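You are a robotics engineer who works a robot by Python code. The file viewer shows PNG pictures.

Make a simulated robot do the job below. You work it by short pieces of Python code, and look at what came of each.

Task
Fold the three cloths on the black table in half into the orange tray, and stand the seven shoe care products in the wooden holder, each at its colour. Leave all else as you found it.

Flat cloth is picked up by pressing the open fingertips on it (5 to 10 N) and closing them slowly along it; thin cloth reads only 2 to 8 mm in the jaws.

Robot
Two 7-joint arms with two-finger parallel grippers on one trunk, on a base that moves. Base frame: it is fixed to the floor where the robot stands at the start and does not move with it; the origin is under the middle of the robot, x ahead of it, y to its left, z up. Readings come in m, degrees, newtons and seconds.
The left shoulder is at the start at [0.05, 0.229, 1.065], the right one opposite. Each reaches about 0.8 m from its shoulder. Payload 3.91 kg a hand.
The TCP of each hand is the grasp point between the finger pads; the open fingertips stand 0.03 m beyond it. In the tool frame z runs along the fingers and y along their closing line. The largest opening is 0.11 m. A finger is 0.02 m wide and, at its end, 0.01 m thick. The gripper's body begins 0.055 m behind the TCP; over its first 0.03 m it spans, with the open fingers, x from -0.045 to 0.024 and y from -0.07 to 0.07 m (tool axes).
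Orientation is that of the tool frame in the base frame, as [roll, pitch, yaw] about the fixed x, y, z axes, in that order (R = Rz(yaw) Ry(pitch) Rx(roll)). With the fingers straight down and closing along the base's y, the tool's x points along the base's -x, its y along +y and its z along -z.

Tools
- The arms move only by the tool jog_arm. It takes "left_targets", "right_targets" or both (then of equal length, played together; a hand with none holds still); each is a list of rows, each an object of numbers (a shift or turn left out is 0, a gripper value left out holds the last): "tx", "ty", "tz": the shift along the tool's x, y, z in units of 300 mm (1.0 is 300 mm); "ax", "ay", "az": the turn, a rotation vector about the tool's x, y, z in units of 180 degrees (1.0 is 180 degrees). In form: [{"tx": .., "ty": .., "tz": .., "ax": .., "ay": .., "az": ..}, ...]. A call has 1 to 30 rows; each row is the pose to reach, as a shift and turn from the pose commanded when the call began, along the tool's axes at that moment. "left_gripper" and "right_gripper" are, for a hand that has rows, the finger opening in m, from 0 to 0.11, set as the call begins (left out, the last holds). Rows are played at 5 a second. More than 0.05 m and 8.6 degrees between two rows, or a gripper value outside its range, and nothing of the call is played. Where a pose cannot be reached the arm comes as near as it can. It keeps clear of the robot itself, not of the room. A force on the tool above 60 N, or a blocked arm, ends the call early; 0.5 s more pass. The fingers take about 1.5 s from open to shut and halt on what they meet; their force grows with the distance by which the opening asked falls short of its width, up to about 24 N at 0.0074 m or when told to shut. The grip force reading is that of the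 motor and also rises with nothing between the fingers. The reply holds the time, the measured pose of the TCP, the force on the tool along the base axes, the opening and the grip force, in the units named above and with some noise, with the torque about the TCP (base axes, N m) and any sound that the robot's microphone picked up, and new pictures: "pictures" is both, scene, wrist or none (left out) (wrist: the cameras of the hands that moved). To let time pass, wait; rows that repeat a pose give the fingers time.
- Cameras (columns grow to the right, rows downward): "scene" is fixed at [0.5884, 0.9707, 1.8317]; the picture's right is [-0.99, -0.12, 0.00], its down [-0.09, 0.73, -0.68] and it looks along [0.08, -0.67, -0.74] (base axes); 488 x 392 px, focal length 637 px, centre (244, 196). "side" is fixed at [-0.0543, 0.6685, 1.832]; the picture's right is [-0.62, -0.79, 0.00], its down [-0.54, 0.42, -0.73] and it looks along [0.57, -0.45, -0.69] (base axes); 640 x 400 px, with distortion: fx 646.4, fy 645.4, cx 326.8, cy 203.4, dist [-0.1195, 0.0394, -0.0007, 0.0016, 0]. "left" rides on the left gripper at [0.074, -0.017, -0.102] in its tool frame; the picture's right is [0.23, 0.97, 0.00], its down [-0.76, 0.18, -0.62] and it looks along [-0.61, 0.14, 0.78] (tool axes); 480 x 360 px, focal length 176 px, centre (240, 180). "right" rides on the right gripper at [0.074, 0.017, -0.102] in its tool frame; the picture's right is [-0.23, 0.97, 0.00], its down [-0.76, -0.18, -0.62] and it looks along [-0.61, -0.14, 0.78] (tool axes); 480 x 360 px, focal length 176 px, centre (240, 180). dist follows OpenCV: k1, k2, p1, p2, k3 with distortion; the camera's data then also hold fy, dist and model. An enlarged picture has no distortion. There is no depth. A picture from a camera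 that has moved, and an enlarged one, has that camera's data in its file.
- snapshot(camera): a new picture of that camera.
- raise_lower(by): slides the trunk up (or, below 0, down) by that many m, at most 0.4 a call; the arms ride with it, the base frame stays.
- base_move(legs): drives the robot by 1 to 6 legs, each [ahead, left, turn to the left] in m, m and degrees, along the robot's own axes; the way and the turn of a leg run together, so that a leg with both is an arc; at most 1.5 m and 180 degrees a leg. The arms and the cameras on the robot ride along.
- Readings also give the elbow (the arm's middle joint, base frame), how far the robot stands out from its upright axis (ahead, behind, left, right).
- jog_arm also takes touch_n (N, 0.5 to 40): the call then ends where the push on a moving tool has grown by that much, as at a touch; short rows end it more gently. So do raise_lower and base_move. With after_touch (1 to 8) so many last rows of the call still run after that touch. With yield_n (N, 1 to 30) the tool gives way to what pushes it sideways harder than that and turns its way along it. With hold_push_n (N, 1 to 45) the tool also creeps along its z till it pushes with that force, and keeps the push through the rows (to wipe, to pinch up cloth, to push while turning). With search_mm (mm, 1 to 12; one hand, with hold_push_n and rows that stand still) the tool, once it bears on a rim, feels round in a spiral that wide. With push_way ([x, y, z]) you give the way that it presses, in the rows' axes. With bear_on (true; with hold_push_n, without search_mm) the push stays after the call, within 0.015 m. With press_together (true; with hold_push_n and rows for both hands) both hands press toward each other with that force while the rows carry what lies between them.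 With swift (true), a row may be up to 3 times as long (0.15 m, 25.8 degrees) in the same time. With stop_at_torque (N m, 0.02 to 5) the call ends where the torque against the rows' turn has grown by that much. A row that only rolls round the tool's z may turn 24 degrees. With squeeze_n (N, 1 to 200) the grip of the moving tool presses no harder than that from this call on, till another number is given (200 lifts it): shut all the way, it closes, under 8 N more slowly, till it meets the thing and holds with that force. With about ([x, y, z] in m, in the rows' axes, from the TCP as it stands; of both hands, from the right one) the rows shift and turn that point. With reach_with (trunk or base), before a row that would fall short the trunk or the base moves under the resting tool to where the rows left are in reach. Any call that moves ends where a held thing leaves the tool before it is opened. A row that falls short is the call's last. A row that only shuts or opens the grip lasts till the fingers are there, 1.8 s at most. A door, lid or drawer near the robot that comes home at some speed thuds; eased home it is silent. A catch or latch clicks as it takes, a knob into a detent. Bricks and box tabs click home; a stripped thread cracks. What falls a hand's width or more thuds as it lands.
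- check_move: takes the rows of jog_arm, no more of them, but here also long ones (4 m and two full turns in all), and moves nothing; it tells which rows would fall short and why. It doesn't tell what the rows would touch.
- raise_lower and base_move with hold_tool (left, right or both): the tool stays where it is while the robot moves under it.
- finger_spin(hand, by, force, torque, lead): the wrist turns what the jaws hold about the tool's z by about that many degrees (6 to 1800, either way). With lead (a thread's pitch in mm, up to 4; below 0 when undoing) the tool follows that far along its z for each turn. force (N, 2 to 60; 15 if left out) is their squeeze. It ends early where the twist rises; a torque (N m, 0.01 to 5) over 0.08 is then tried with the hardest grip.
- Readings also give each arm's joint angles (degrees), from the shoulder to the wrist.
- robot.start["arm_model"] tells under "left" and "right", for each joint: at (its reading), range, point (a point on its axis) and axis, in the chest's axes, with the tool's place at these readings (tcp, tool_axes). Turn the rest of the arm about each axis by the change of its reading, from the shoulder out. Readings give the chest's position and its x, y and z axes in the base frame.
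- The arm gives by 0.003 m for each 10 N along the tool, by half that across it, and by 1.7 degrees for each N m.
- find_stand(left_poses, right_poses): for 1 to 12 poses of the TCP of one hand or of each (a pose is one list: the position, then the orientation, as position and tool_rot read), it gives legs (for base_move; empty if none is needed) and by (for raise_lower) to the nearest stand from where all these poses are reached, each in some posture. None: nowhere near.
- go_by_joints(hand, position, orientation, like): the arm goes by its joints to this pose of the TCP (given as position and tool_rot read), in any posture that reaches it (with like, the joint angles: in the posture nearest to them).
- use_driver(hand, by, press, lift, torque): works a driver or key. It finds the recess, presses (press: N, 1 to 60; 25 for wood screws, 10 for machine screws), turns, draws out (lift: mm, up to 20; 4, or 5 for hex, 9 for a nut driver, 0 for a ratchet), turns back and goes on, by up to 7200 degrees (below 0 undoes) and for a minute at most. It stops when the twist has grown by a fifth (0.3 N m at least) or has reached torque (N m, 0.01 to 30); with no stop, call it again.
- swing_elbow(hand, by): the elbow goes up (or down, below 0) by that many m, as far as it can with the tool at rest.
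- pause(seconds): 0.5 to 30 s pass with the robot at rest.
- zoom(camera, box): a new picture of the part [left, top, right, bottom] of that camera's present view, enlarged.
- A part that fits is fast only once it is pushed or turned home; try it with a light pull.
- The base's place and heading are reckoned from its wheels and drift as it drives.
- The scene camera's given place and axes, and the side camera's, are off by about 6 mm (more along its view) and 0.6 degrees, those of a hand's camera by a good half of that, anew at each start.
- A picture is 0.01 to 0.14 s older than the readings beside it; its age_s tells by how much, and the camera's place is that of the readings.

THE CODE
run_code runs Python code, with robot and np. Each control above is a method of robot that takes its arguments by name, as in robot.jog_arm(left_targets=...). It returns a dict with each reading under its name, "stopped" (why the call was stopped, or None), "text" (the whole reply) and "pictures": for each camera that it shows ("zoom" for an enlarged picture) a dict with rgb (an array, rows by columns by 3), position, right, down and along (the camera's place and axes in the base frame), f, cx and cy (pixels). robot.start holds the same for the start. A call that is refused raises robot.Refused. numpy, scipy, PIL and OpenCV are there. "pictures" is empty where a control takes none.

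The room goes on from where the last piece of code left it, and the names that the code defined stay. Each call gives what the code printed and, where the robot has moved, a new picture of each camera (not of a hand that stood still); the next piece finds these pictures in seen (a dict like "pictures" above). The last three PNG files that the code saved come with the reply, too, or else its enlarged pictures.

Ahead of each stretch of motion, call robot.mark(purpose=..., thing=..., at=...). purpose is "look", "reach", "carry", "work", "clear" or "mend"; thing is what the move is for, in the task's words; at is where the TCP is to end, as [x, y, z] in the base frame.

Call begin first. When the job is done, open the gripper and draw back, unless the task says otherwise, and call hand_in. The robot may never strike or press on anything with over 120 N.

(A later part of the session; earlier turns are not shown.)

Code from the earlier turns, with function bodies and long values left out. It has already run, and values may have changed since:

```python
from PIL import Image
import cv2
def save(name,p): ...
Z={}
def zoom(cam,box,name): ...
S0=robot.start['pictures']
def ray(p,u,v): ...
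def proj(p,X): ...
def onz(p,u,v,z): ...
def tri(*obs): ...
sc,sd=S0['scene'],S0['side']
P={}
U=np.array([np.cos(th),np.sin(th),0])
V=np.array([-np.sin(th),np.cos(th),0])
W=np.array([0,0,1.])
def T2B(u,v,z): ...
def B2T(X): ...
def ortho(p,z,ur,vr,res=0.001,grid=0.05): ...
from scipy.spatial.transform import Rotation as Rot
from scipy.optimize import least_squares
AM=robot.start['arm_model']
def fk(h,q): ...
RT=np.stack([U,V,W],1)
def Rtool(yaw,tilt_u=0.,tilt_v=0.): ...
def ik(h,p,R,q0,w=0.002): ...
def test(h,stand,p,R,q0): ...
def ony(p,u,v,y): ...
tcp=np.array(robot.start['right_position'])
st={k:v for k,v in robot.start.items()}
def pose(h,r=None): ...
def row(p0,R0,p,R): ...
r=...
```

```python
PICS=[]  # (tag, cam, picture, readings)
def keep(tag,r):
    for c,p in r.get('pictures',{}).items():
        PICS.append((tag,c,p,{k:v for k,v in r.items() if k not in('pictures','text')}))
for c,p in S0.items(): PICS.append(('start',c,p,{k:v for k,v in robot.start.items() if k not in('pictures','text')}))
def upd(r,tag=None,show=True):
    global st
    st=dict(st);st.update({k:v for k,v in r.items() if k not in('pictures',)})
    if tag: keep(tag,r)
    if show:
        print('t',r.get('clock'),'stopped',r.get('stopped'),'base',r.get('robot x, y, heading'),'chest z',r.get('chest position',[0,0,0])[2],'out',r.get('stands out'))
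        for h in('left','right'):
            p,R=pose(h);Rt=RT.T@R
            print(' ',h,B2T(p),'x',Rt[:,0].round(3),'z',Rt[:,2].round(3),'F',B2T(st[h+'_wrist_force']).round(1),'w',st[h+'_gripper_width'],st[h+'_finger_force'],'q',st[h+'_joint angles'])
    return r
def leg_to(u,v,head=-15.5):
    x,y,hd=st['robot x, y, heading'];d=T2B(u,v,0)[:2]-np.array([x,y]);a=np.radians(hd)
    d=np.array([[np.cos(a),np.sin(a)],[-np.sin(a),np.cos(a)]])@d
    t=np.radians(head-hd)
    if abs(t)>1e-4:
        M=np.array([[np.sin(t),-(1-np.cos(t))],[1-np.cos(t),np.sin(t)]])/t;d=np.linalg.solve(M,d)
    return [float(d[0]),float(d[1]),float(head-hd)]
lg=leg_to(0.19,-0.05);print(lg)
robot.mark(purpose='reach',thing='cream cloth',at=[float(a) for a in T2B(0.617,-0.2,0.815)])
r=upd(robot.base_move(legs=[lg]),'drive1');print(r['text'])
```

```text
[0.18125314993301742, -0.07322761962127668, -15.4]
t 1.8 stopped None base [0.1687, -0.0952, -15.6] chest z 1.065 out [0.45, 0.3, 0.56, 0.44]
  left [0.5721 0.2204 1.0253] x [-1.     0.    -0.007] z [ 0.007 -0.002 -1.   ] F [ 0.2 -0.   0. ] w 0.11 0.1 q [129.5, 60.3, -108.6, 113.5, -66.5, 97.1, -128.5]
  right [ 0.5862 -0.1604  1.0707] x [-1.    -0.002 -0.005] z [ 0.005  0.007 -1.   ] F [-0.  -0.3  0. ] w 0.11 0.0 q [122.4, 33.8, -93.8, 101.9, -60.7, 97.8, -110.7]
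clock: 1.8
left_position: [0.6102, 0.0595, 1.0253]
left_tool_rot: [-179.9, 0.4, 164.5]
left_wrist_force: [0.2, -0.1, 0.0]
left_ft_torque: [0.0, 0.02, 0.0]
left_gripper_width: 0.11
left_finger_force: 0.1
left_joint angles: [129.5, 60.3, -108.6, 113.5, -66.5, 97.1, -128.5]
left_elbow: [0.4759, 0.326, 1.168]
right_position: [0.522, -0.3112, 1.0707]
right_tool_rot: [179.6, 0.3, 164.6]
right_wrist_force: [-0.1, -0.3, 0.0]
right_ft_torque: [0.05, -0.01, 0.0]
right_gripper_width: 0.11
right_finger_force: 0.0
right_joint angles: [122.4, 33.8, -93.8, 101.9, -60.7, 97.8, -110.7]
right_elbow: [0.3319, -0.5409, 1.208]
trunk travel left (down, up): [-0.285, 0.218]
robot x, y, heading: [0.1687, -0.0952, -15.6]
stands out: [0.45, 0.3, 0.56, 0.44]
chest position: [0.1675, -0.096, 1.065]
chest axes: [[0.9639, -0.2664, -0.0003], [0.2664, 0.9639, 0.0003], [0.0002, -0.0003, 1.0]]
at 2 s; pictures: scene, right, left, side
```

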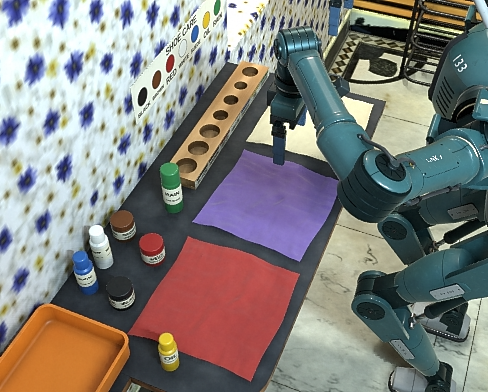

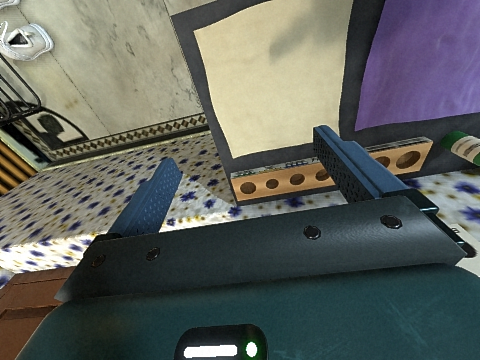

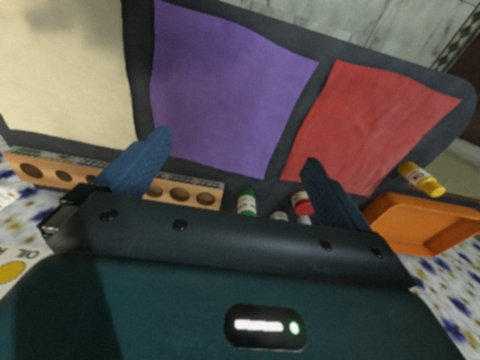

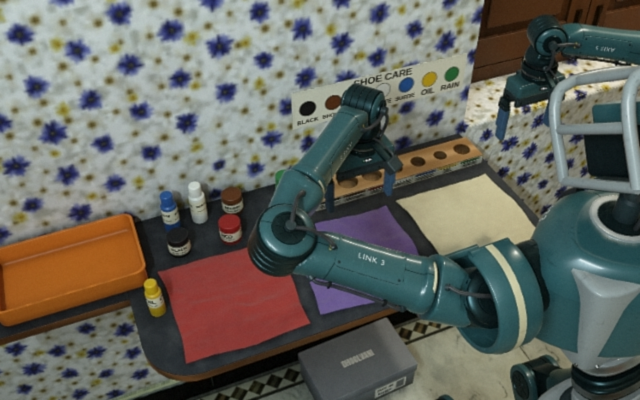

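```python
def snap(cam):
    return robot.snapshot(camera=cam)['pictures'][cam]
def zoom_at(cam,Xs,margin=8,base=None,name=None):
    base=base or snap(cam)
    px=proj(base,np.array(Xs));H,Wd=base['rgb'].shape[:2]
    l,t=px.min(0)-margin;r_,b=px.max(0)+margin
    box=[int(max(0,l)),int(max(0,t)),int(min(Wd,r_)),int(min(H,b))]
    p=robot.zoom(camera=cam,box=box)['pictures']['zoom']
    if name: Z[name]=p
    return p
def rect(u0,u1,v0,v1,z): return [T2B(a,b,z) for a in(u0,u1) for b in(v0,v1)]
ims=[]
for cam in('right','left','side'):
    p=zoom_at(cam,rect(0.47,0.87,-0.24,0.07,0.785),name='d1_cream_'+cam)
    ims.append(ortho(p,0.785,(0.44,0.92),(-0.27,0.13),0.001,0.05))
Image.fromarray(np.hstack(ims)).save('o1.png')
save('a.png',Z['d1_cream_right']);save('b.png',Z['d1_cream_left'])
```

```text
at 2 s; pictures: o1.png, a.png, b.png
```

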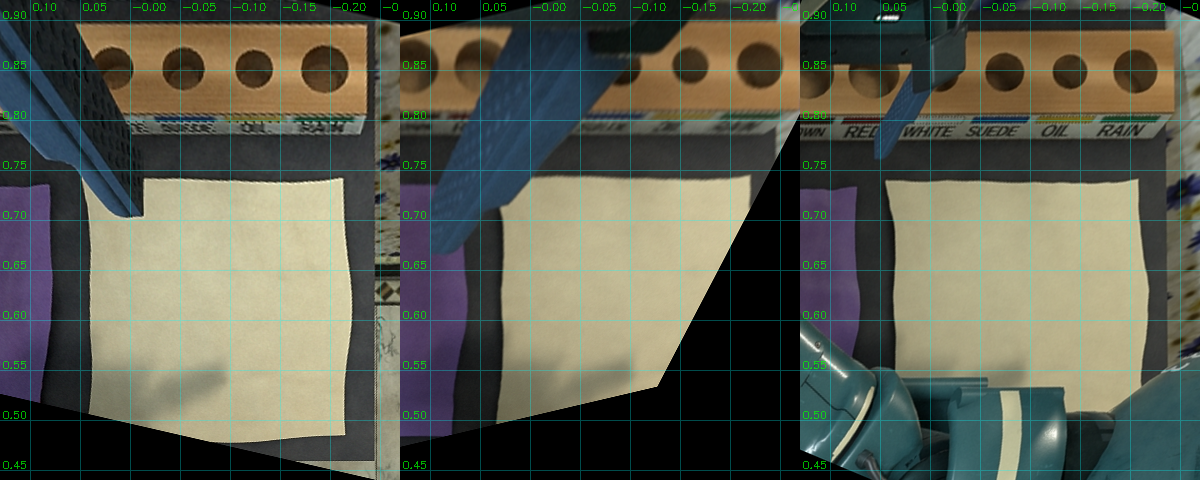

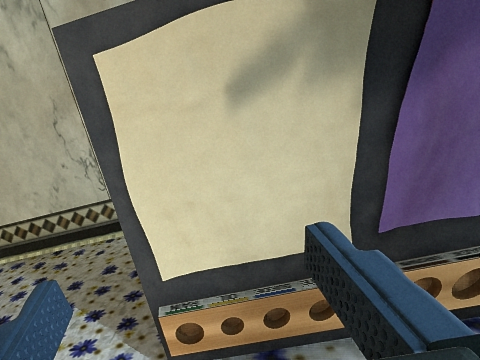

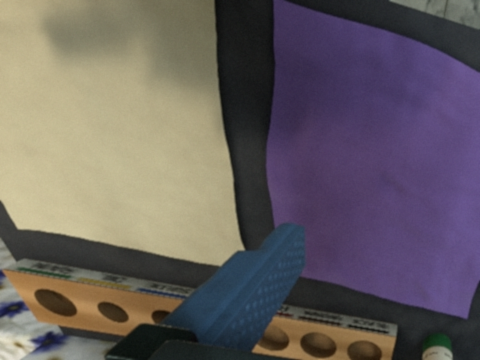

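```python
from scipy import ndimage as ndi
def patch(p,c,half,res):
    n=int(round(2*half/res));g=half-(np.arange(n)+0.5)*res
    uu,vv=np.meshgrid(c[0]+g,c[1]+g,indexing='ij')
    X=uu.reshape(-1,1)*U+vv.reshape(-1,1)*V+c[2]*W
    zz=(X-np.array(p['position']))@np.array(p['along'])
    if zz.min()<0.02: return None
    px=(proj(p,X)-0.5).astype(np.float32)
    H,Wd=p['rgb'].shape[:2]
    ins=((px[:,0]>0)&(px[:,0]<Wd-1)&(px[:,1]>0)&(px[:,1]<H-1)).reshape(n,n)
    im=cv2.remap(p['rgb'],px[:,0].reshape(n,n),px[:,1].reshape(n,n),cv2.INTER_CUBIC)
    return im,ins,(lambda r,cc:np.array([c[0]+half-(r+0.5)*res,c[1]+half-(cc+0.5)*res,c[2]]))
def clothscore(im,col):
    f=im.astype(float);r,g,b=f[...,0],f[...,1],f[...,2]
    return {'cr':(r+g)/2,'red':r-(g+b)/2,'pur':(r+b)/2-g*0.6}[col]
def corner(p,name,c,half=0.022,res=0.0004):
    o=patch(p,c,half,res)
    if o is None: return None
    im,ins,back=o
    if ins.mean()<0.8: return None
    col,cn=name.split('_');s=ndi.gaussian_filter(clothscore(im,col),1.0);n=len(s)
    dr=-1 if cn[0]=='F' else 1;dc=-1 if cn[1]=='L' else 1
    hi=np.median(s[(slice(0,8) if dr>0 else slice(n-8,n)),(slice(0,8) if dc>0 else slice(n-8,n))]);lo=np.percentile(s[ins],30)
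    if hi-lo<25: return None
    lab,_=ndi.label(s>(hi+lo)/2);k=lab[3 if dr>0 else n-4,3 if dc>0 else n-4]
    if k==0: return None
    m=lab==k;e=m&~ndi.binary_erosion(m,border_value=1);rr,cc=np.nonzero(e)
    if len(rr)<20: return None
    i=np.argmax(dr*rr+dc*cc);d=np.hypot(rr-rr[i],cc-cc[i]);sel=(d>5)&(d<32)
    A=sel&(abs(rr-rr[i])<abs(cc-cc[i]));B=sel&~A
    if A.sum()<8 or B.sum()<8: return None
    a=np.polyfit(cc[A],rr[A]+0.5*dr,1);b=np.polyfit(rr[B],cc[B]+0.5*dc,1)
    r0=(a[0]*b[1]+a[1])/(1-a[0]*b[0]);c0=b[0]*r0+b[1]
    if abs(a[0])>0.3 or abs(b[0])>0.35: return None
    v=im.copy();cv2.drawMarker(v,(int(round(c0)),int(round(r0))),(0,255,0),0,9,1)
    return back(r0,c0),v
HR={1:.025,2:.025,3:.025,4:.0187,5:.0187,6:.0168,7:.022}
def circ(p,c,r0,half=0.04,res=0.0004,sign=1,rng=0.005,search=0.012,chan=None):
    o=patch(p,c,half,res)
    if o is None: return None
    im,ins,back=o;n=len(im)
    if ins[n//5:-n//5,n//5:-n//5].mean()<0.99: return None
    s=ndi.gaussian_filter(im.astype(float).mean(2) if chan is None else chan(im.astype(float)),1.2)
    an=np.linspace(0,2*np.pi,72,endpoint=False);ca,sa=np.cos(an),np.sin(an)
    def samp(r,cc,rad): return ndi.map_coordinates(s,[r+rad*ca,cc+rad*sa],order=1,mode='nearest')
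    best=None;k=int(search/res);R0=r0/res
    for r in range(n//2-k,n//2+k+1,2):
        for cc in range(n//2-k,n//2+k+1,2):
            d=samp(r,cc,R0+4)-samp(r,cc,R0-4);d=abs(d) if sign==0 else sign*d
            sc_=np.clip(d,-10,30).mean()
            if best is None or sc_>best[0]: best=(sc_,r,cc)
    _,r,cc=best;R=R0
    for it,w in enumerate((rng/res,5)):
        rad=np.arange(R-w,R+w,0.5);pr=np.array([samp(r,cc,x) for x in rad]);g=np.gradient(pr,axis=0);g=abs(g) if sign==0 else sign*g
        j=g.argmax(0);pts=np.stack([r+rad[j]*ca,cc+rad[j]*sa],1);wt=np.clip(g.max(0)/np.median(g.max(0)),0,1.2)
        f=least_squares(lambda x:wt*(np.hypot(pts[:,0]-x[0],pts[:,1]-x[1])-x[2]),[r,cc,R],loss='cauchy',f_scale=1.)
        r,cc,R=f.x
    good=(abs(np.hypot(pts[:,0]-r,pts[:,1]-cc)-R)<1.8).mean()
    v=im.copy()
    for a_,b_ in zip(ca[::2],sa[::2]):
        y,x=int(round(r+R*a_)),int(round(cc+R*b_))
        if 0<=y<n and 0<=x<n: v[y,x]=(0,255,0)
    return back(r,cc),v,R*res,good
PT={k:B2T(v) for k,v in P.items()}
PT['cr_FR']=np.array([0.739,-0.213,0.787]);PT['pur_NL']=np.array([0.499,0.33,0.787]);PT['pur_NR']=np.array([0.487,0.08,0.787])
for k in PT:
    if '_' in k: PT[k][2]=0.79
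    if k[0]=='h': PT[k][2]=0.817
OBS=[]  # dict(tag,cam,p,name,px,sig)
def sheet(items,name,sz=110,cols=12):
    tiles=[]
    for lab,v in items:
        t=cv2.resize(v,(sz,sz),interpolation=cv2.INTER_AREA);cv2.putText(t,lab,(1,9),0,0.32,(255,255,0),1);tiles.append(t)
    while len(tiles)%cols: tiles.append(np.zeros((sz,sz,3),np.uint8))
    Image.fromarray(np.vstack([np.hstack(tiles[i:i+cols]) for i in range(0,len(tiles),cols)])).save(name)
def extract(tag,cam,p,rd,names,items,zoomed=False):
    for nm in names:
        c=PT[nm];pp=p
        if zoomed:
            q=proj(p,T2B(*c))[0];H,Wd=p['rgb'].shape[:2]
            if (T2B(*c)-p['position'])@p['along']<0.03 or not(5<q[0]<Wd-5 and 5<q[1]<H-5): continue
            pp=zoom_at(cam,rect(c[0]-.04,c[0]+.04,c[1]-.04,c[1]+.04,c[2]),4,base=p)
        if nm[0]=='h':
            o=circ(pp,c,HR[int(nm[1])])
            if o is None or o[3]<0.6 or abs(o[2]-HR[int(nm[1])])>0.002: continue
        else:
            o=corner(pp,nm,c)
            if o is None: continue
        X=T2B(*o[0]);d=X-pp['position'];xy=np.array([d@pp['right'],d@pp['down']])/(d@pp['along'])
        OBS.append(dict(tag=tag,cam=cam,p={k:pp[k] for k in('position','right','down','along','f')},name=nm,xy=xy,rd=rd,X=o[0],r=o[2] if nm[0]=='h' else None,ok=True))
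        items.append(('%d %s %s'%(len(OBS)-1,cam[:2],nm),o[1]))
names=[k for k in PT if '_' in k or k[0]=='h']
items=[]
for cam in('scene','side','left','right'): extract('start',cam,S0[cam],PICS[0][3],names,items)
rd={k:v for k,v in st.items() if k not in('pictures','text','arm_model')}
for cam in('scene','side','left','right'): extract('drive1',cam,snap(cam),rd,names,items,True)
save('a.png',S0['side']);save('b.png',S0['scene'])
sheet(items,'sheet.png')
```

```text
at 2 s; pictures: a.png, b.png, sheet.png
```

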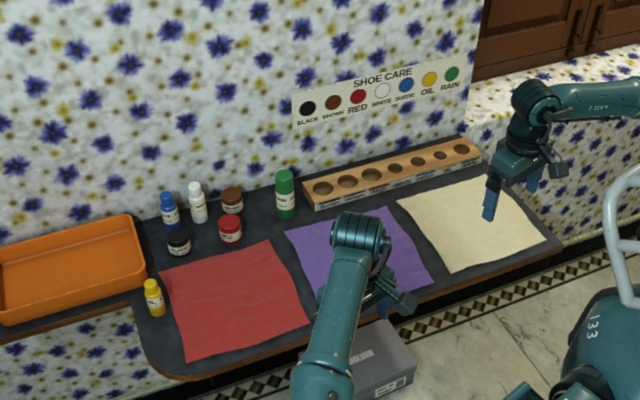

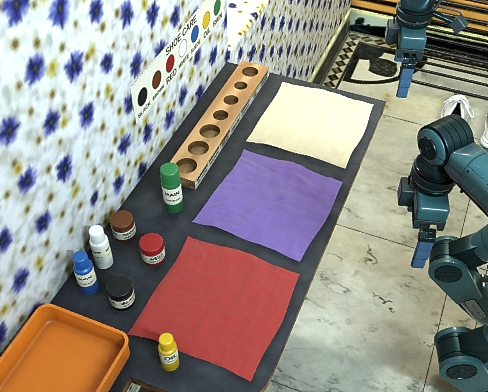

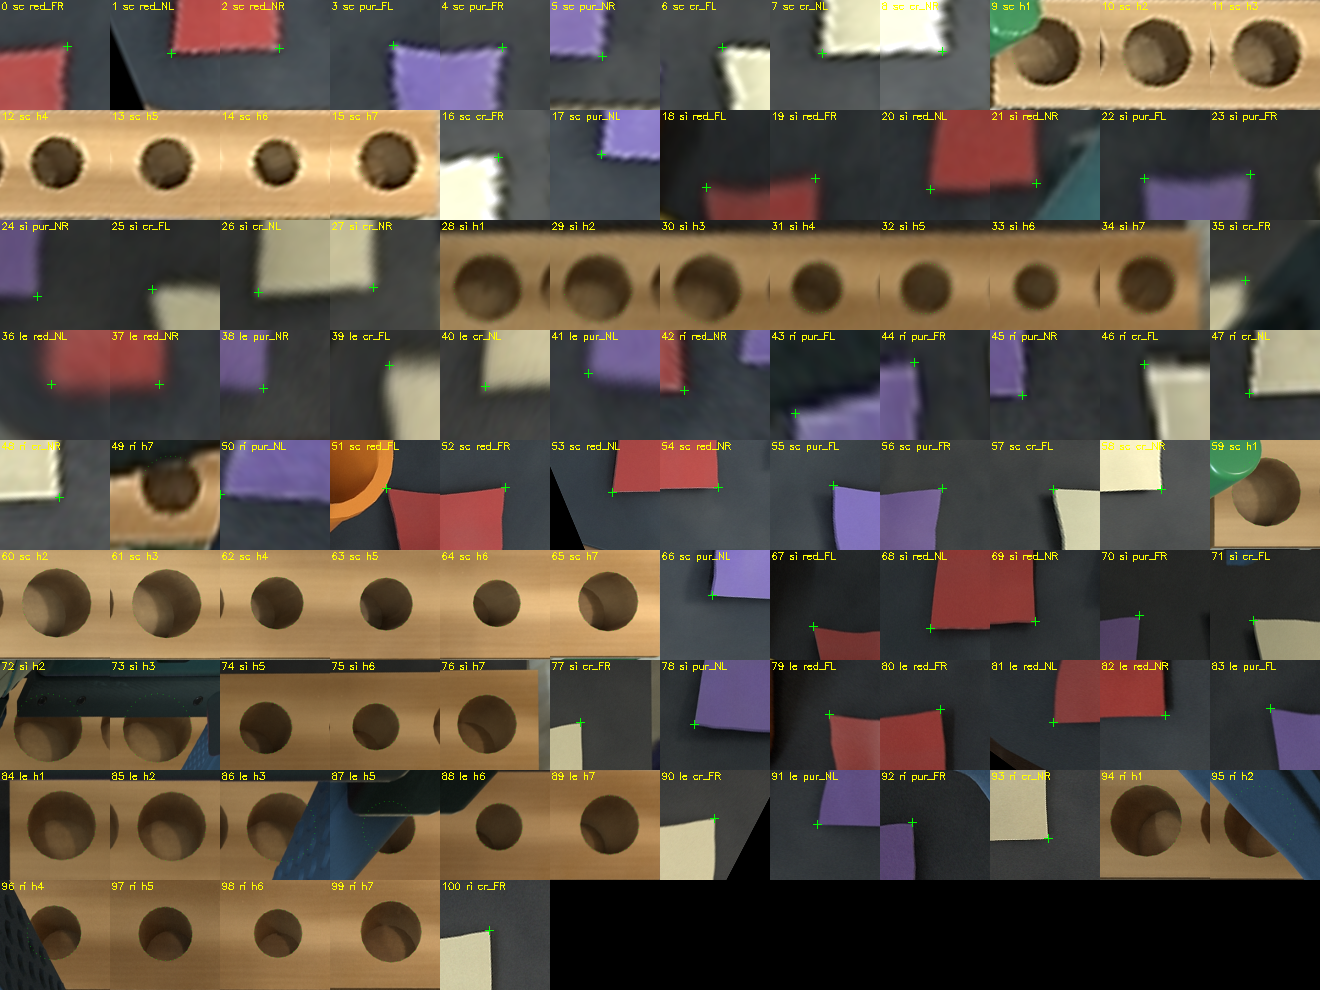

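```python
for i in(43,49,72,73,87,95,35): OBS[i]['ok']=False
def rv(a): return Rot.from_rotvec(a).as_matrix()
def campose(o,Pm):
    """true camera pose (table frame = world) given the error parameters"""
    p=o['p'];C=np.array(p['position'],float);R=np.stack([p['right'],p['down'],p['along']],1).astype(float)
    cam=o['cam'];e=Pm[cam]
    C=C+R@e[:3];R=R@rv(e[3:])
    if cam in('left','right'):
        rd=o['rd'];t=np.array(rd[cam+'_position']);a=Pm.get(('arm',cam),np.zeros(6))+Pm.get(('pose',cam,o['tag']),np.zeros(6))
        Ra=rv(a[3:]);C=t+Ra@(C-t)+a[:3];R=Ra@R
        s=Pm.get(('stand',STAND.get(o['tag'],o['tag'])),np.zeros(3));b=np.r_[rd['robot x, y, heading'][:2],0]
        Rs=rv([0,0,s[2]]);C=b+Rs@(C-b)+np.r_[s[:2],0];R=Rs@R
    return C,R
STAND={}
EXTRA=[]
def ba(verbose=True):
    obs=[o for o in OBS if o['ok']]
    pri={}
    d=np.radians
    for c in('scene','side'): pri[c]=np.array([.004,.004,.008]+[d(.45)]*3)
    for c in('left','right'):
        pri[c]=np.array([.0022,.0022,.004]+[d(.28)]*3);pri[('arm',c)]=np.array([.002]*3+[d(.25)]*3)
    for o in obs:
        if o['cam'] in('left','right'):
            pri[('pose',o['cam'],o['tag'])]=np.array([.001]*3+[d(.12)]*3)
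            s=STAND.get(o['tag'],o['tag'])
            pri[('stand',s)]=np.array([.0005,.0005,d(.05)]) if s=='start' else np.array([.01,.01,d(1)])
    nms=sorted({o['name'] for o in obs})
    keys=list(pri);idx={};n=0
    for k in keys: idx[k]=slice(n,n+len(pri[k]));n+=len(pri[k])
    n0=n
    x0=np.r_[np.zeros(n),np.concatenate([T2B(*PT[k]) for k in nms])*100]
    groups={}
    for o in obs: groups.setdefault((o['cam'],o['tag']),[]).append(o)
    def un(x): return {k:x[idx[k]]*pri[k] for k in keys},{k:x[n0+3*i:n0+3*i+3]/100 for i,k in enumerate(nms)}
    def f(x,det=False):
        Pm,X=un(x);res=[x[:n0]];out=[]
        for g in groups.values():
            C,R=campose(g[0],Pm)
            for o in g:
                q=R.T@(X[o['name']]-C);e=(q[:2]/q[2]-o['xy']);sig=np.hypot(0.35/o['p']['f'],(0.0002 if o['name'][0]=='h' else 0.0004)/q[2])
                res.append(e/sig);out.append((o,e*q[2]*1000))
        hs=[X[k] for k in nms if k[0]=='h' and len(k)==2]
        res.append([(h[2]-np.mean(hs,0)[2])/0.0002 for h in hs])
        cs=[X[k] for k in nms if '_' in k]
        res.append([(h[2]-np.mean(cs,0)[2])/0.0015 for h in cs])
        for fn in EXTRA: res.append(fn(Pm,X))
        return out if det else np.concatenate([np.ravel(a) for a in res])
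    s=least_squares(f,x0,loss='soft_l1',f_scale=2.,max_nfev=25)
    Pm,X=un(s.x)
    if verbose:
        for k in keys: print(k,np.r_[Pm[k][:3]*1000,np.degrees(Pm[k][3:])].round(2) if len(Pm[k])==6 else np.r_[Pm[k][:2]*1000,np.degrees(Pm[k][2])].round(2))
        for k in nms: print(k,B2T(X[k]))
        out=f(s.x,True);print('rms mm',np.sqrt(np.mean([e@e for o,e in out])),[(o['tag'],o['cam'],o['name'],e.round(1)) for o,e in out if np.linalg.norm(e)>2])
    return Pm,X
Pm,XW=ba()
ims=[]
for h in('left','right'):
    p0,R0=pose(h);base=snap(h)
    for s in(-1,1):
        Xs=[p0+R0@np.array([x,s*y,z]) for x in(-.01,.01) for y in(.055,.065) for z in(.03,0.0)]
        p=zoom_at(h,Xs,10,base=base,name='fing_%s_%d'%(h,s));im=p['rgb'].copy();q=proj(p,np.array(Xs))
        for a,b in((0,1),(2,3),(4,5),(6,7),(0,2),(4,6),(0,4),(2,6)): cv2.line(im,tuple(q[a].astype(int).tolist()),tuple(q[b].astype(int).tolist()),(255,0,0),1)
        ims.append(im)
Image.fromarray(np.vstack([np.hstack(ims[:2]),np.hstack(ims[2:])])).save('a.png')
```

```text
scene [ 6.08 -0.48 -3.75 -0.08 -0.11  0.06]
side [-1.99 -1.49  0.26  0.17  0.2   0.27]
left [ 0.23  0.26 -1.66  0.17 -0.03  0.09]
('arm', 'left') [ 0.11  0.19  0.45 -0.02  0.21 -0.07]
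right [-0.13  0.07  6.55  0.19 -0.22 -0.03]
('arm', 'right') [ 0.6  -0.32 -0.98 -0.07  0.26 -0.08]
('pose', 'left', 'start') [ 0.02 -0.18  0.21  0.05  0.04  0.01]
('stand', 'start') [ 0.04 -0.02 -0.01]
('pose', 'right', 'start') [ 0.14  0.11 -0.48  0.03  0.01 -0.04]
('pose', 'left', 'drive1') [ 0.01  0.23 -0.1  -0.05  0.   -0.03]
('stand', 'drive1') [1.66 3.57 0.  ]
('pose', 'right', 'drive1') [ 0.01 -0.19  0.23 -0.04  0.04  0.02]
cr_FL [0.7377 0.0427 0.7923]
cr_FR [ 0.7377 -0.2089  0.7924]
cr_NL [0.4893 0.0396 0.7915]
cr_NR [ 0.4891 -0.2116  0.7917]
h1 [0.8216 0.1934 0.8154]
h2 [0.8216 0.1298 0.8154]
h3 [0.8216 0.0659 0.8154]
h4 [0.8216 0.0024 0.8155]
h5 [ 0.8216 -0.0614  0.8154]
h6 [ 0.8216 -0.1251  0.8154]
h7 [ 0.8216 -0.1889  0.8154]
pur_FL [0.7459 0.3227 0.7935]
pur_FR [0.7304 0.0717 0.7942]
pur_NL [0.4974 0.3356 0.7949]
pur_NR [0.4816 0.0839 0.7921]
red_FL [0.7399 0.6134 0.7906]
red_FR [0.7364 0.3617 0.7939]
red_NL [0.4908 0.613  0.7924]
red_NR [0.4884 0.3612 0.7911]
rms mm 0.3832530242608588 []
at 2 s; pictures: a.png
```

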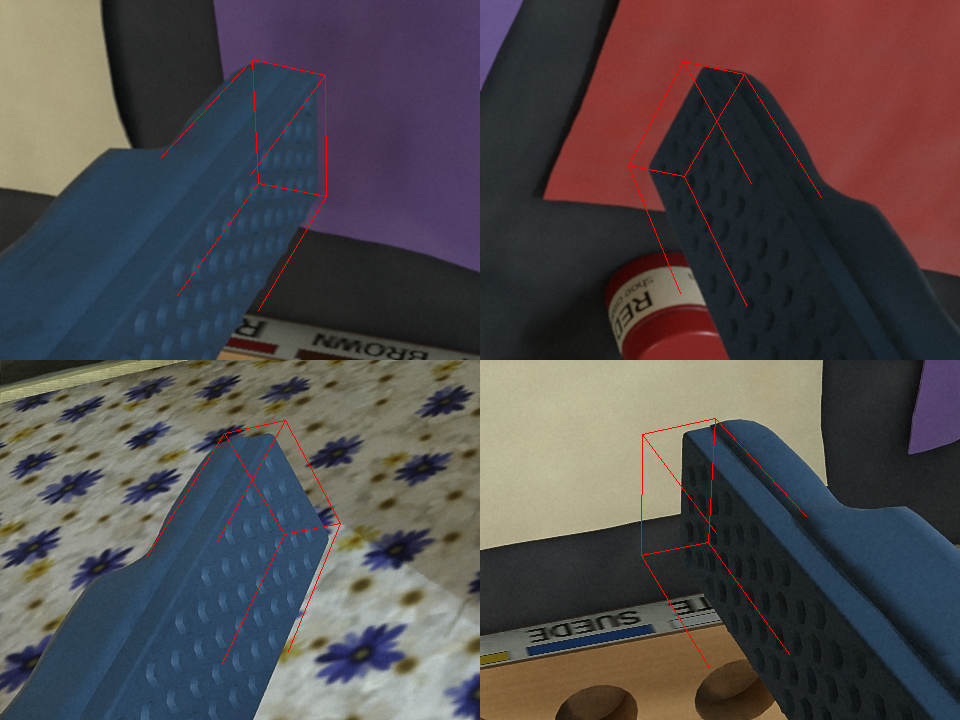

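```python
FO=[]
for h,s,pa,pb in(('left',-1,(320,75),(322,197)),('left',1,(222,66),(169,171)),('right',-1,(274,72),(328,176)),('right',1,(204,73),(202,187))):
    p=Z['fing_%s_%d'%(h,s)];p0,R0=pose(h)
    for x,q in((.0097,pa),(-.0097,pb)):
        FO.append((h,p,p0+R0@np.array([x,s*.055,.0297]),np.array([(q[0]-p['cx'])/p['f'],(q[1]-p['cy'])/p['f']])))
def fres(Pm,X):
    out=[]
    for h,p,Xp,xy in FO:
        C=np.array(p['position']);R=np.stack([p['right'],p['down'],p['along']],1);e=Pm[h];C=C+R@e[:3];R=R@rv(e[3:])
        q=R.T@(Xp-C);out+=list((q[:2]/q[2]-xy)*q[2]/0.0006)
    return np.array(out)
EXTRA[:]=[fres]
Pm,XW=ba();print(fres(Pm,XW).round(1))
def fixcam(cam,p,rd=None,tag=None,local=False):
    """picture dict with the corrected camera; local: only the mount is corrected (frame of the arm's own readings)"""
    o=dict(cam=cam,p=p,rd=rd or st,tag=tag)
    C,R=campose(o,{cam:Pm[cam]} if local else Pm)
    q=dict(p);q.update(position=C,right=R[:,0],down=R[:,1],along=R[:,2]);return q
a=ortho(fixcam('scene',S0['scene']),0.792,(0.44,0.95),(-0.27,0.70),0.0008,0.05)
Image.fromarray(a).save('o1.png')
```

```text
scene [ 3.45  0.82 -2.17 -0.11 -0.09  0.09]
side [-2.5  -0.48  2.58  0.15  0.2   0.3 ]
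left [-0.99 -0.41  4.48  0.2  -0.08  0.09]
('arm', 'left') [-1.04  0.14  1.32  0.02  0.2  -0.1 ]
right [-1.   -1.55 10.25  0.22 -0.29  0.08]
('arm', 'right') [ 1.37 -0.64 -1.25 -0.11  0.24 -0.04]
('pose', 'left', 'start') [-0.18 -0.29  0.27  0.04  0.05  0.01]
('stand', 'start') [ 0.01 -0.04 -0.  ]
('pose', 'right', 'start') [ 0.23  0.14 -0.5   0.03  0.01 -0.02]
('pose', 'left', 'drive1') [-0.08  0.33  0.05 -0.04 -0.01 -0.03]
('stand', 'drive1') [2.04 3.17 0.03]
('pose', 'right', 'drive1') [ 0.1  -0.3   0.19 -0.05  0.04  0.01]
cr_FL [0.7406 0.0414 0.7873]
cr_FR [ 0.7405 -0.2107  0.7873]
cr_NL [0.4916 0.0386 0.7865]
cr_NR [ 0.4913 -0.2132  0.7866]
h1 [0.8249 0.1924 0.8104]
h2 [0.8248 0.1286 0.8104]
h3 [0.8248 0.0646 0.8104]
h4 [0.8246 0.001  0.8105]
h5 [ 0.8247 -0.0629  0.8104]
h6 [ 0.8246 -0.1268  0.8104]
h7 [ 0.8246 -0.1906  0.8104]
pur_FL [0.749  0.322  0.7885]
pur_FR [0.7333 0.0705 0.7892]
pur_NL [0.5    0.335  0.7899]
pur_NR [0.4839 0.0829 0.7872]
red_FL [0.7433 0.6134 0.7856]
red_FR [0.7396 0.3611 0.7889]
red_NL [0.4935 0.6131 0.7875]
red_NR [0.491  0.3608 0.7861]
rms mm 0.38956545037629947 []
[ 0.4  0.1  0.1  0.2  0.1  0.  -0.8 -0.4 -0.5 -0.8  0.6 -0.1  0.1 -1.  -0.2  2.2]
at 2 s; pictures: o1.png
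```

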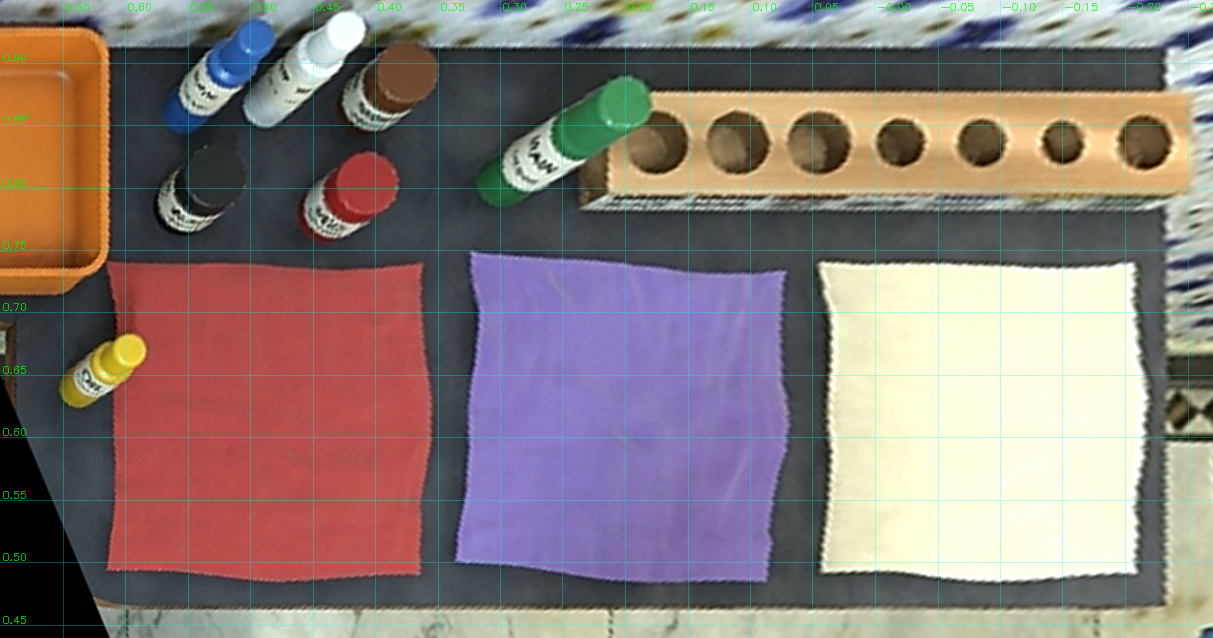

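```python
from scipy.interpolate import PchipInterpolator
from scipy.spatial.transform import Slerp
def tpose(h):
    p,R=pose(h);return B2T(p),RT.T@R
def plan(ways,step=0.04,astep=7.5,n=None,ease=True):
    """ways: {hand:[(pos,R),...]} in table frame; returns rows per hand and the poses"""
    full={h:[tpose(h)]+[(np.array(p,float),R) for p,R in w] for h,w in ways.items()}
    m=len(next(iter(full.values())))
    seg=[max(max(np.linalg.norm(w[i+1][0]-w[i][0])/step,np.degrees(Rot.from_matrix(w[i][1].T@w[i+1][1]).magnitude())/astep,1e-3) for w in full.values()) for i in range(m-1)]
    s=np.r_[0,np.cumsum(seg)]
    N=n or max(2,int(np.ceil(s[-1]*(1.15 if ease else 1))))
    while True:
        t=np.arange(1,N+1)/N
        if ease and N>3:
            a=min(0.3,1.5/N);v=1/(1-a)
            t=np.where(t<a,v*t*t/(2*a),np.where(t>1-a,1-v*(1-t)**2/(2*a),v*(t-a/2)))
        t=np.clip(t*s[-1],0,s[-1]);out={};ps={};ok=True
        for h,w in full.items():
            pp=PchipInterpolator(s,np.array([x[0] for x in w]))(t);RR=Slerp(s,Rot.from_matrix([x[1] for x in w]))(t).as_matrix()
            allp=np.vstack([w[0][0],pp]);allR=Rot.from_matrix(np.concatenate([[w[0][1]],RR]))
            if np.linalg.norm(np.diff(allp,axis=0),axis=1).max()>0.048 or np.degrees((allR[:-1].inv()*allR[1:]).magnitude()).max()>8.3: ok=False
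            out[h]=[row(w[0][0],w[0][1],a_,b_) for a_,b_ in zip(pp,RR)];ps[h]=list(zip(pp,RR))
        if ok: return out,ps
        N+=1
def go(ways,tag=None,grip=None,step=0.04,astep=7.5,n=None,ease=True,hold=0,check=True,show=True,**kw):
    rows,ps=plan(ways,step,astep,n,ease)
    a={h+'_targets':r_+[r_[-1]]*hold for h,r_ in rows.items()}
    if check:
        c=robot.check_move(**a)
        if not c.get('every row is in reach',False) and c['text'].strip()!='every row is in reach':
            raise RuntimeError(c['text'])
    if grip is not None:
        for h in rows: a[h+'_gripper']=float(grip[h] if isinstance(grip,dict) else grip)
    r=robot.jog_arm(**a,**kw);upd(r,tag,show);return r
def mark(purpose,thing,p): robot.mark(purpose=purpose,thing=thing,at=[round(float(a),4) for a in T2B(*p)])
RL,RR_=Rtool(-90),Rtool(90)
mark('reach','cream cloth',(0.614,0.012,0.817))
r=go({'left':[((0.614,0.03,0.91),RL),((0.614,0.012,0.865),RL)],'right':[((0.614,-0.21,0.91),RR_),((0.614,-0.202,0.865),RR_)]},tag='pre_cream',grip=0.05,pictures='both')
STAND['pre_cream']='drive1'
```

```text
t 5.6 stopped None base [0.1692, -0.0955, -15.6] chest z 1.0652 out [0.48, 0.3, 0.38, 0.48]
  left [0.6151 0.0124 0.8643] x [ 0.005 -1.     0.002] z [ 0.002 -0.002 -1.   ] F [-0.1  0.2  0.2] w 0.0498 0.1 q [114.8, 18.8, -122.1, 102.4, -69.8, 63.5, -17.7]
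  right [ 0.6146 -0.2021  0.8649] x [0.002 1.    0.003] z [-0.003  0.003 -1.   ] F [-0.   0.1  0.3] w 0.0501 0.1 q [110.5, 38.3, -117.3, 109.4, -78.7, 71.6, -24.5]
at 6 s; pictures: scene, right, left, side
```

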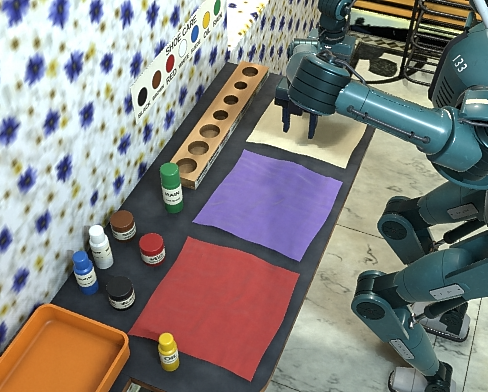

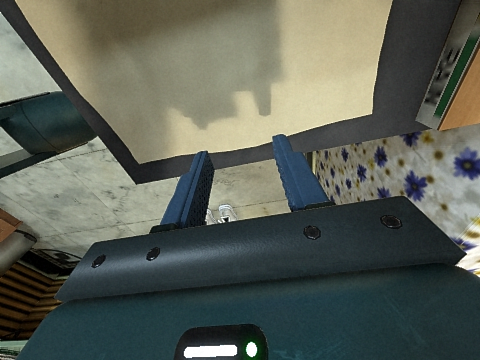

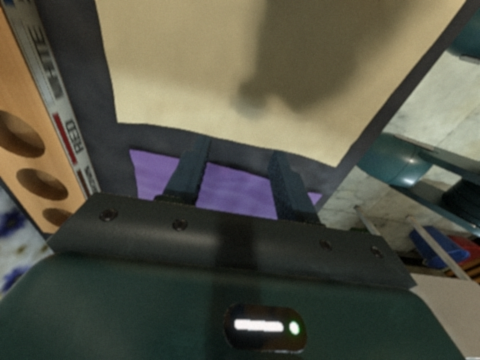

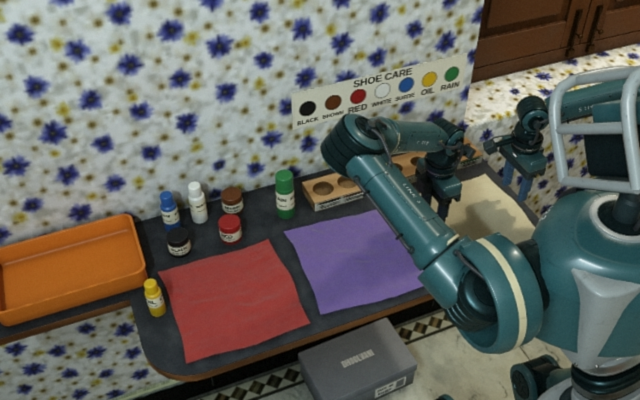

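```python
def rdnow(): return {k:v for k,v in st.items() if k not in('pictures','text','arm_model')}
items=[];n0=len(OBS)
for k in XW: PT[k]=B2T(XW[k])
for cam in('left','right'): extract('pre_cream',cam,snap(cam),rdnow(),[k for k in names if k[:3]!='red'],items,True)
Pm,XW=ba()
sheet(items,'sheet.png')
def localpt(o,z):
    q=fixcam(o['cam'],o['p'],o['rd'],o['tag'],local=True);d=q['right']*o['xy'][0]+q['down']*o['xy'][1]+q['along']
    return B2T(q['position']+d*(z-q['position'][2])/d[2])
for o in OBS[n0:]: print(o['cam'],o['name'],localpt(o,B2T(XW[o['name']])[2]))
ims=[ortho(fixcam(c,snap(c),local=True),0.788,(0.44,0.92),(-0.27,0.13),0.001,0.05) for c in('left','right')]
Image.fromarray(np.hstack(ims)).save('o1.png')
Image.fromarray(snap('side')['rgb']).save('a.png')
```

```text
scene [ 2.16  1.45 -6.82 -0.11 -0.11  0.12]
side [-3.31 -0.35 -1.56  0.16  0.22  0.32]
left [-0.78 -0.28  4.65  0.25 -0.18  0.04]
('arm', 'left') [-0.77  0.88  1.33  0.14  0.18 -0.11]
right [-0.79 -1.81 10.39  0.1  -0.34  0.08]
('arm', 'right') [ 0.9  -2.2  -1.54 -0.04  0.35 -0.05]
('pose', 'left', 'start') [-0.46 -0.49  0.02  0.04  0.09 -0.01]
('stand', 'start') [-0.   -0.07 -0.  ]
('pose', 'right', 'start') [ 0.46  0.2  -0.53  0.03 -0.01 -0.02]
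('pose', 'left', 'drive1') [-0.2  -0.24 -0.26 -0.03  0.   -0.1 ]
('stand', 'drive1') [3.12 1.57 0.11]
('pose', 'right', 'drive1') [-0.19 -0.03  0.28 -0.04  0.04 -0.06]
('pose', 'left', 'pre_cream') [ 0.47  1.05  0.57  0.03 -0.04  0.07]
('pose', 'right', 'pre_cream') [-0.04 -0.69 -0.13 -0.01  0.03  0.07]
cr_FL [0.7433 0.0398 0.7846]
cr_FR [ 0.7428 -0.2134  0.7851]
cr_NL [0.4925 0.0374 0.7844]
cr_NR [ 0.4922 -0.2155  0.7843]
h1 [0.8278 0.1917 0.8082]
h2 [0.8275 0.1277 0.8083]
h3 [0.8275 0.0634 0.8082]
h4 [ 0.8274 -0.0006  0.8083]
h5 [ 0.8274 -0.0648  0.8083]
h6 [ 0.8273 -0.129   0.8082]
h7 [ 0.8273 -0.1932  0.8082]
pur_FL [0.7515 0.3221 0.7863]
pur_FR [0.7356 0.0693 0.7868]
pur_NL [0.5012 0.3353 0.7877]
pur_NR [0.4849 0.0819 0.7849]
red_FL [0.7458 0.6149 0.7834]
red_FR [0.742  0.3614 0.7867]
red_NL [0.4947 0.6147 0.7853]
red_NR [0.4921 0.3612 0.7839]
rms mm 0.39000023225482017 []
left pur_FR [0.733  0.0627 0.7868]
left cr_FL [0.7411 0.0335 0.7846]
left cr_NL [0.493  0.0312 0.7844]
left h1 [0.8245 0.1834 0.8082]
left h2 [0.8244 0.1207 0.8083]
right cr_NR [ 0.4875 -0.2157  0.7843]
right cr_FR [ 0.7403 -0.2154  0.7851]
at 6 s; pictures: sheet.png, o1.png, a.png
```

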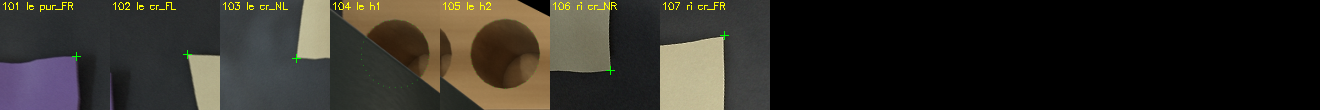

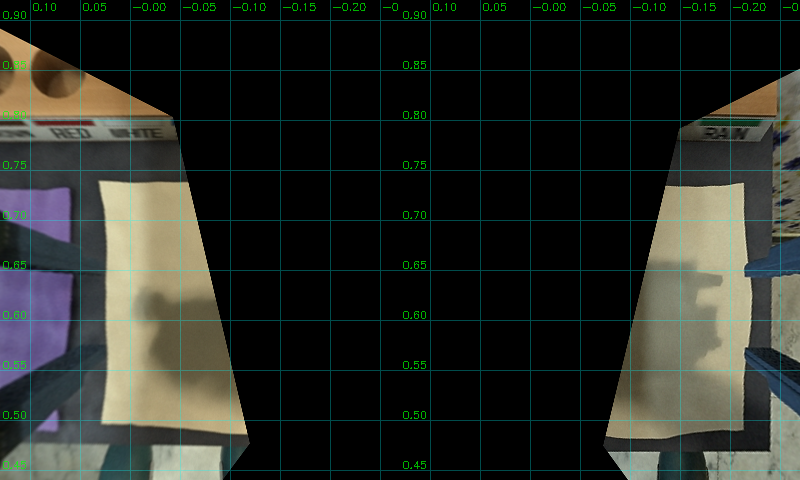

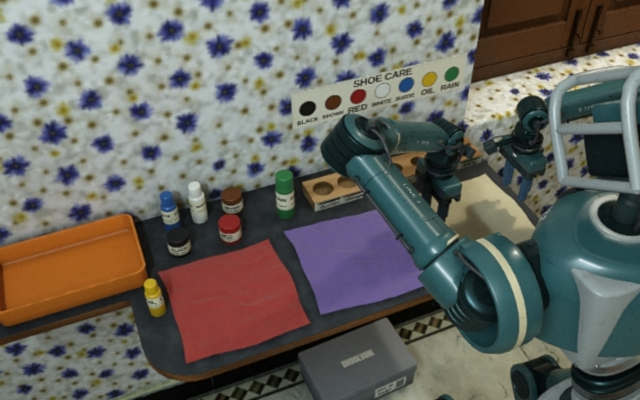

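```python
r=go({'left':[((0.616,0.008,0.835),RL),((0.616,0.008,0.805),RL)],'right':[((0.613,-0.205,0.835),RR_),((0.613,-0.205,0.805),RR_)]},step=0.008,ease=False,touch_n=3)
still=lambda n:[dict(tx=0.,ty=0.,tz=0.,ax=0.,ay=0.,az=0.) for _ in range(n)]
mark('work','cream cloth',(0.616,0.008,0.815))
r=upd(robot.jog_arm(left_targets=still(5),right_targets=still(5),hold_push_n=7));print(r['text'])
```

```text
t 8.4 stopped stopped in row 8 (right hand): the force on the tool changed by as much as was asked; the commanded pose now lies on the row's line, as far along as the tool got base [0.1679, -0.0979, -15.5] chest z 1.0641 out [0.48, 0.3, 0.37, 0.47]
  left [0.6154 0.0077 0.8158] x [-0.005 -1.    -0.005] z [-0.002  0.005 -1.   ] F [-0.  -0.2 -0.2] w 0.0498 0.0 q [109.5, 16.3, -124.6, 100.6, -74.5, 59.7, -16.0]
  right [ 0.6135 -0.2048  0.8166] x [ 0.002  1.    -0.005] z [ 0.002 -0.005 -1.   ] F [-0.4 -0.5  2.3] w 0.0498 0.1 q [106.1, 37.1, -120.9, 109.0, -84.2, 66.5, -22.7]
t 9.7 stopped None base [0.1678, -0.0979, -15.5] chest z 1.0644 out [0.48, 0.3, 0.36, 0.47]
  left [0.6151 0.0079 0.8117] x [-0.003 -1.    -0.005] z [ 0.004  0.005 -1.   ] F [-0.9  1.1  7.2] w 0.0498 0.0 q [109.0, 16.1, -124.9, 100.5, -75.2, 59.1, -15.6]
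  right [ 0.6133 -0.2049  0.8163] x [ 0.002  1.    -0.003] z [ 0.007 -0.004 -1.   ] F [ 1.9 -0.4  8.9] w 0.0501 0.1 q [106.0, 37.2, -120.9, 109.1, -84.6, 66.2, -22.5]
clock: 9.7
left_position: [0.5948, -0.1568, 0.8117]
left_tool_rot: [-179.8, 0.3, -105.7]
left_wrist_force: [-0.6, 1.3, 7.2]
left_mean force: [-0.5, 1.03, 4.85]
left_ft_torque: [0.03, -0.07, 0.01]
left_gripper_width: 0.0498
left_finger_force: 0.0
left_joint angles: [109.0, 16.1, -124.9, 100.5, -75.2, 59.1, -15.6]
left_elbow: [0.5747, 0.1019, 1.1521]
right_position: [0.5362, -0.3613, 0.8163]
right_tool_rot: [179.6, 0.2, 74.4]
right_wrist_force: [1.7, -0.9, 8.9]
right_mean force: [1.76, -0.59, 5.59]
right_ft_torque: [-0.01, -0.04, 0.01]
right_gripper_width: 0.0501
right_finger_force: 0.1
right_joint angles: [106.0, 37.2, -120.9, 109.1, -84.6, 66.2, -22.5]
right_elbow: [0.3501, -0.5651, 1.1249]
left joints allow a turn about the tool's z of: [150.0, -200.0]
right joints allow a turn about the tool's z of: [200.0, -150.0]
trunk travel left (down, up): [-0.284, 0.219]
robot x, y, heading: [0.1678, -0.0979, -15.5]
stands out: [0.48, 0.3, 0.36, 0.47]
chest position: [0.1673, -0.0958, 1.0644]
chest axes: [[0.9638, -0.2666, 0.0011], [0.2666, 0.9638, -0.0002], [-0.001, 0.0005, 1.0]]
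at 10 s; pictures: scene, right, left, side
```

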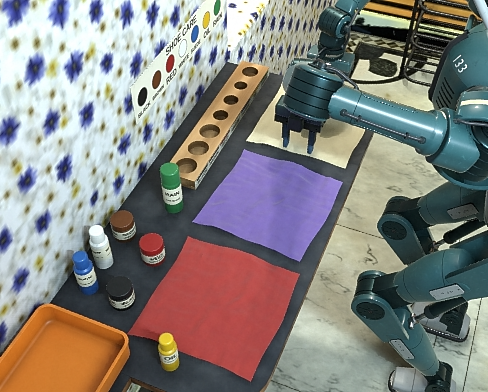

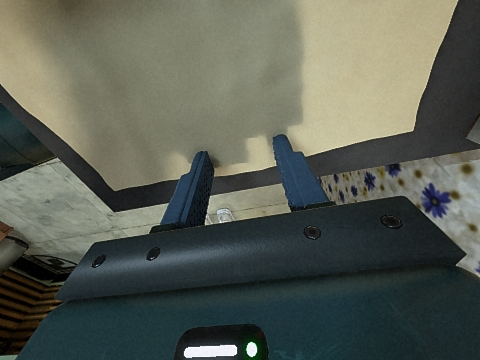

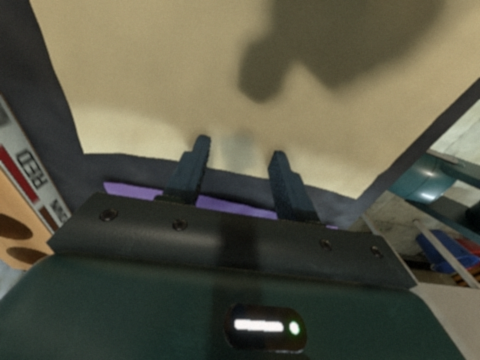

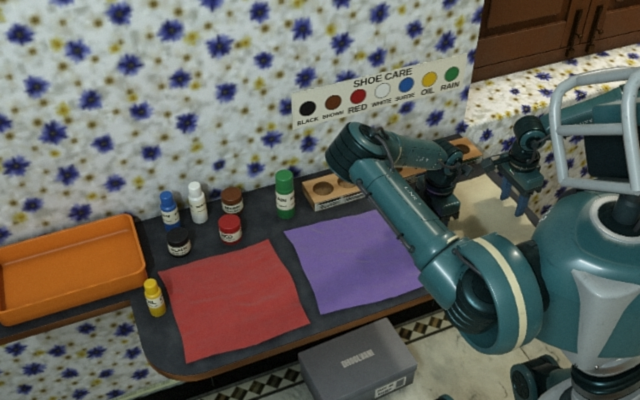

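```python
r=upd(robot.jog_arm(left_targets=still(8),right_targets=still(8),hold_push_n=7,left_gripper=0.0,right_gripper=0.0,pictures='both'),'pinch_cream')
```

```text
t 16.3 stopped None base [0.1678, -0.0979, -15.5] chest z 1.0643 out [0.48, 0.3, 0.36, 0.47]
  left [0.6151 0.0075 0.8116] x [-0.002 -1.    -0.003] z [ 0.002  0.003 -1.   ] F [-0.  -0.3  6.3] w 0.0025 23.6 q [108.8, 16.2, -124.7, 100.5, -75.2, 59.3, -15.6]
  right [ 0.6127 -0.2045  0.8164] x [ 0.     1.    -0.003] z [ 0.003 -0.003 -1.   ] F [ 0.4 -1.1  6.2] w 0.0025 24.3 q [105.8, 37.2, -120.7, 109.1, -84.5, 66.5, -22.6]
at 16 s; pictures: scene, right, left, side
```

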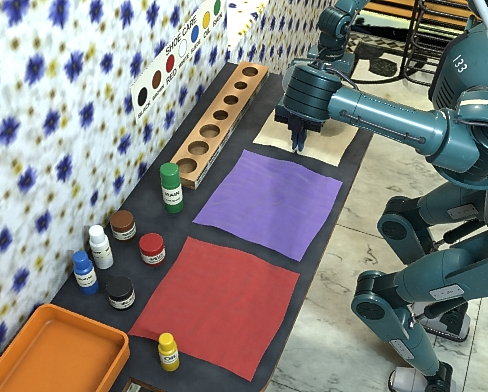

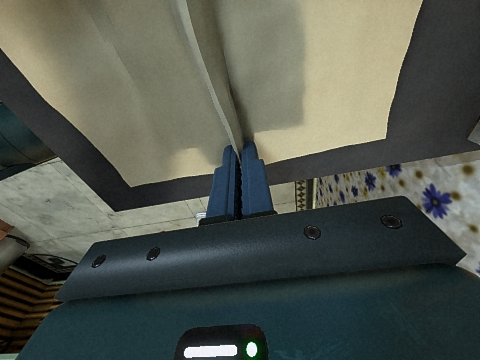

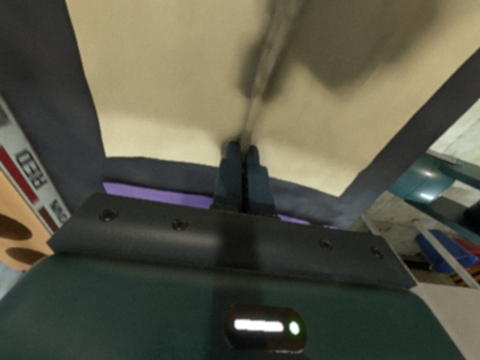

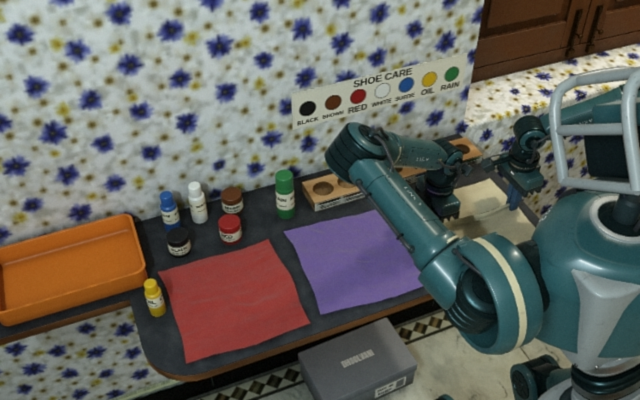

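```python
def pair(c,tilt,G):
    """c: middle between the fingertips' ends (table frame); G: half offsets per hand"""
    out={}
    for h,yaw in(('left',-90),('right',90)):
        R=Rtool(yaw,tilt);out[h]=(np.array(c,float)+G[h]-0.03*R[:,2],R)
    return out
def pairway(cs,G):
    ps=[pair(c,t,G) for c,t in cs];return {h:[p[h] for p in ps] for h in('left','right')}
def tips():
    o={}
    for h in('left','right'):
        p,R=tpose(h);o[h]=p+0.03*R[:,2]
    return o
tp=tips();c0=(tp['left']+tp['right'])/2;G={h:tp[h]-c0 for h in tp};print(c0,G)
mark('carry','cream cloth',(0.74,0.79+0.107,0.84))
r=go(pairway([(c0+[0,0,0.06],0),(c0+[0,0.01,0.14],4),((0.65,0.0,1.005),18)],G),tag='lift_cream',step=0.022,pictures='both')
p=zoom_at('scene',rect(0.55,0.75,-0.16,0.16,0.85)+rect(0.55,0.75,-0.16,0.16,1.05));save('a.png',p)
p=zoom_at('side',rect(0.55,0.75,-0.16,0.16,0.85)+rect(0.55,0.75,-0.16,0.16,1.05));save('b.png',p)
```

```text
[ 0.614  -0.0985  0.784 ] {'left': array([ 0.0011,  0.1061, -0.0024]), 'right': array([-0.0011, -0.1061,  0.0024])}
t 19.6 stopped None base [0.1678, -0.0979, -15.5] chest z 1.0641 out [0.49, 0.3, 0.48, 0.4]
  left [0.6423 0.1066 1.0269] x [-0.003 -1.     0.   ] z [ 0.309 -0.001 -0.951] F [-0.3  0.1 -0.3] w 0.0025 23.4 q [135.1, 38.3, -117.7, 110.2, -73.2, 73.8, -25.8]
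  right [ 0.6391 -0.1063  1.0331] x [0.    1.    0.002] z [ 0.307  0.002 -0.952] F [0.1 0.3 0.3] w 0.0025 23.8 q [126.4, 24.4, -105.1, 103.0, -75.1, 79.4, -15.0]
at 21 s; pictures: scene, right, left, side, a.png, b.png
```

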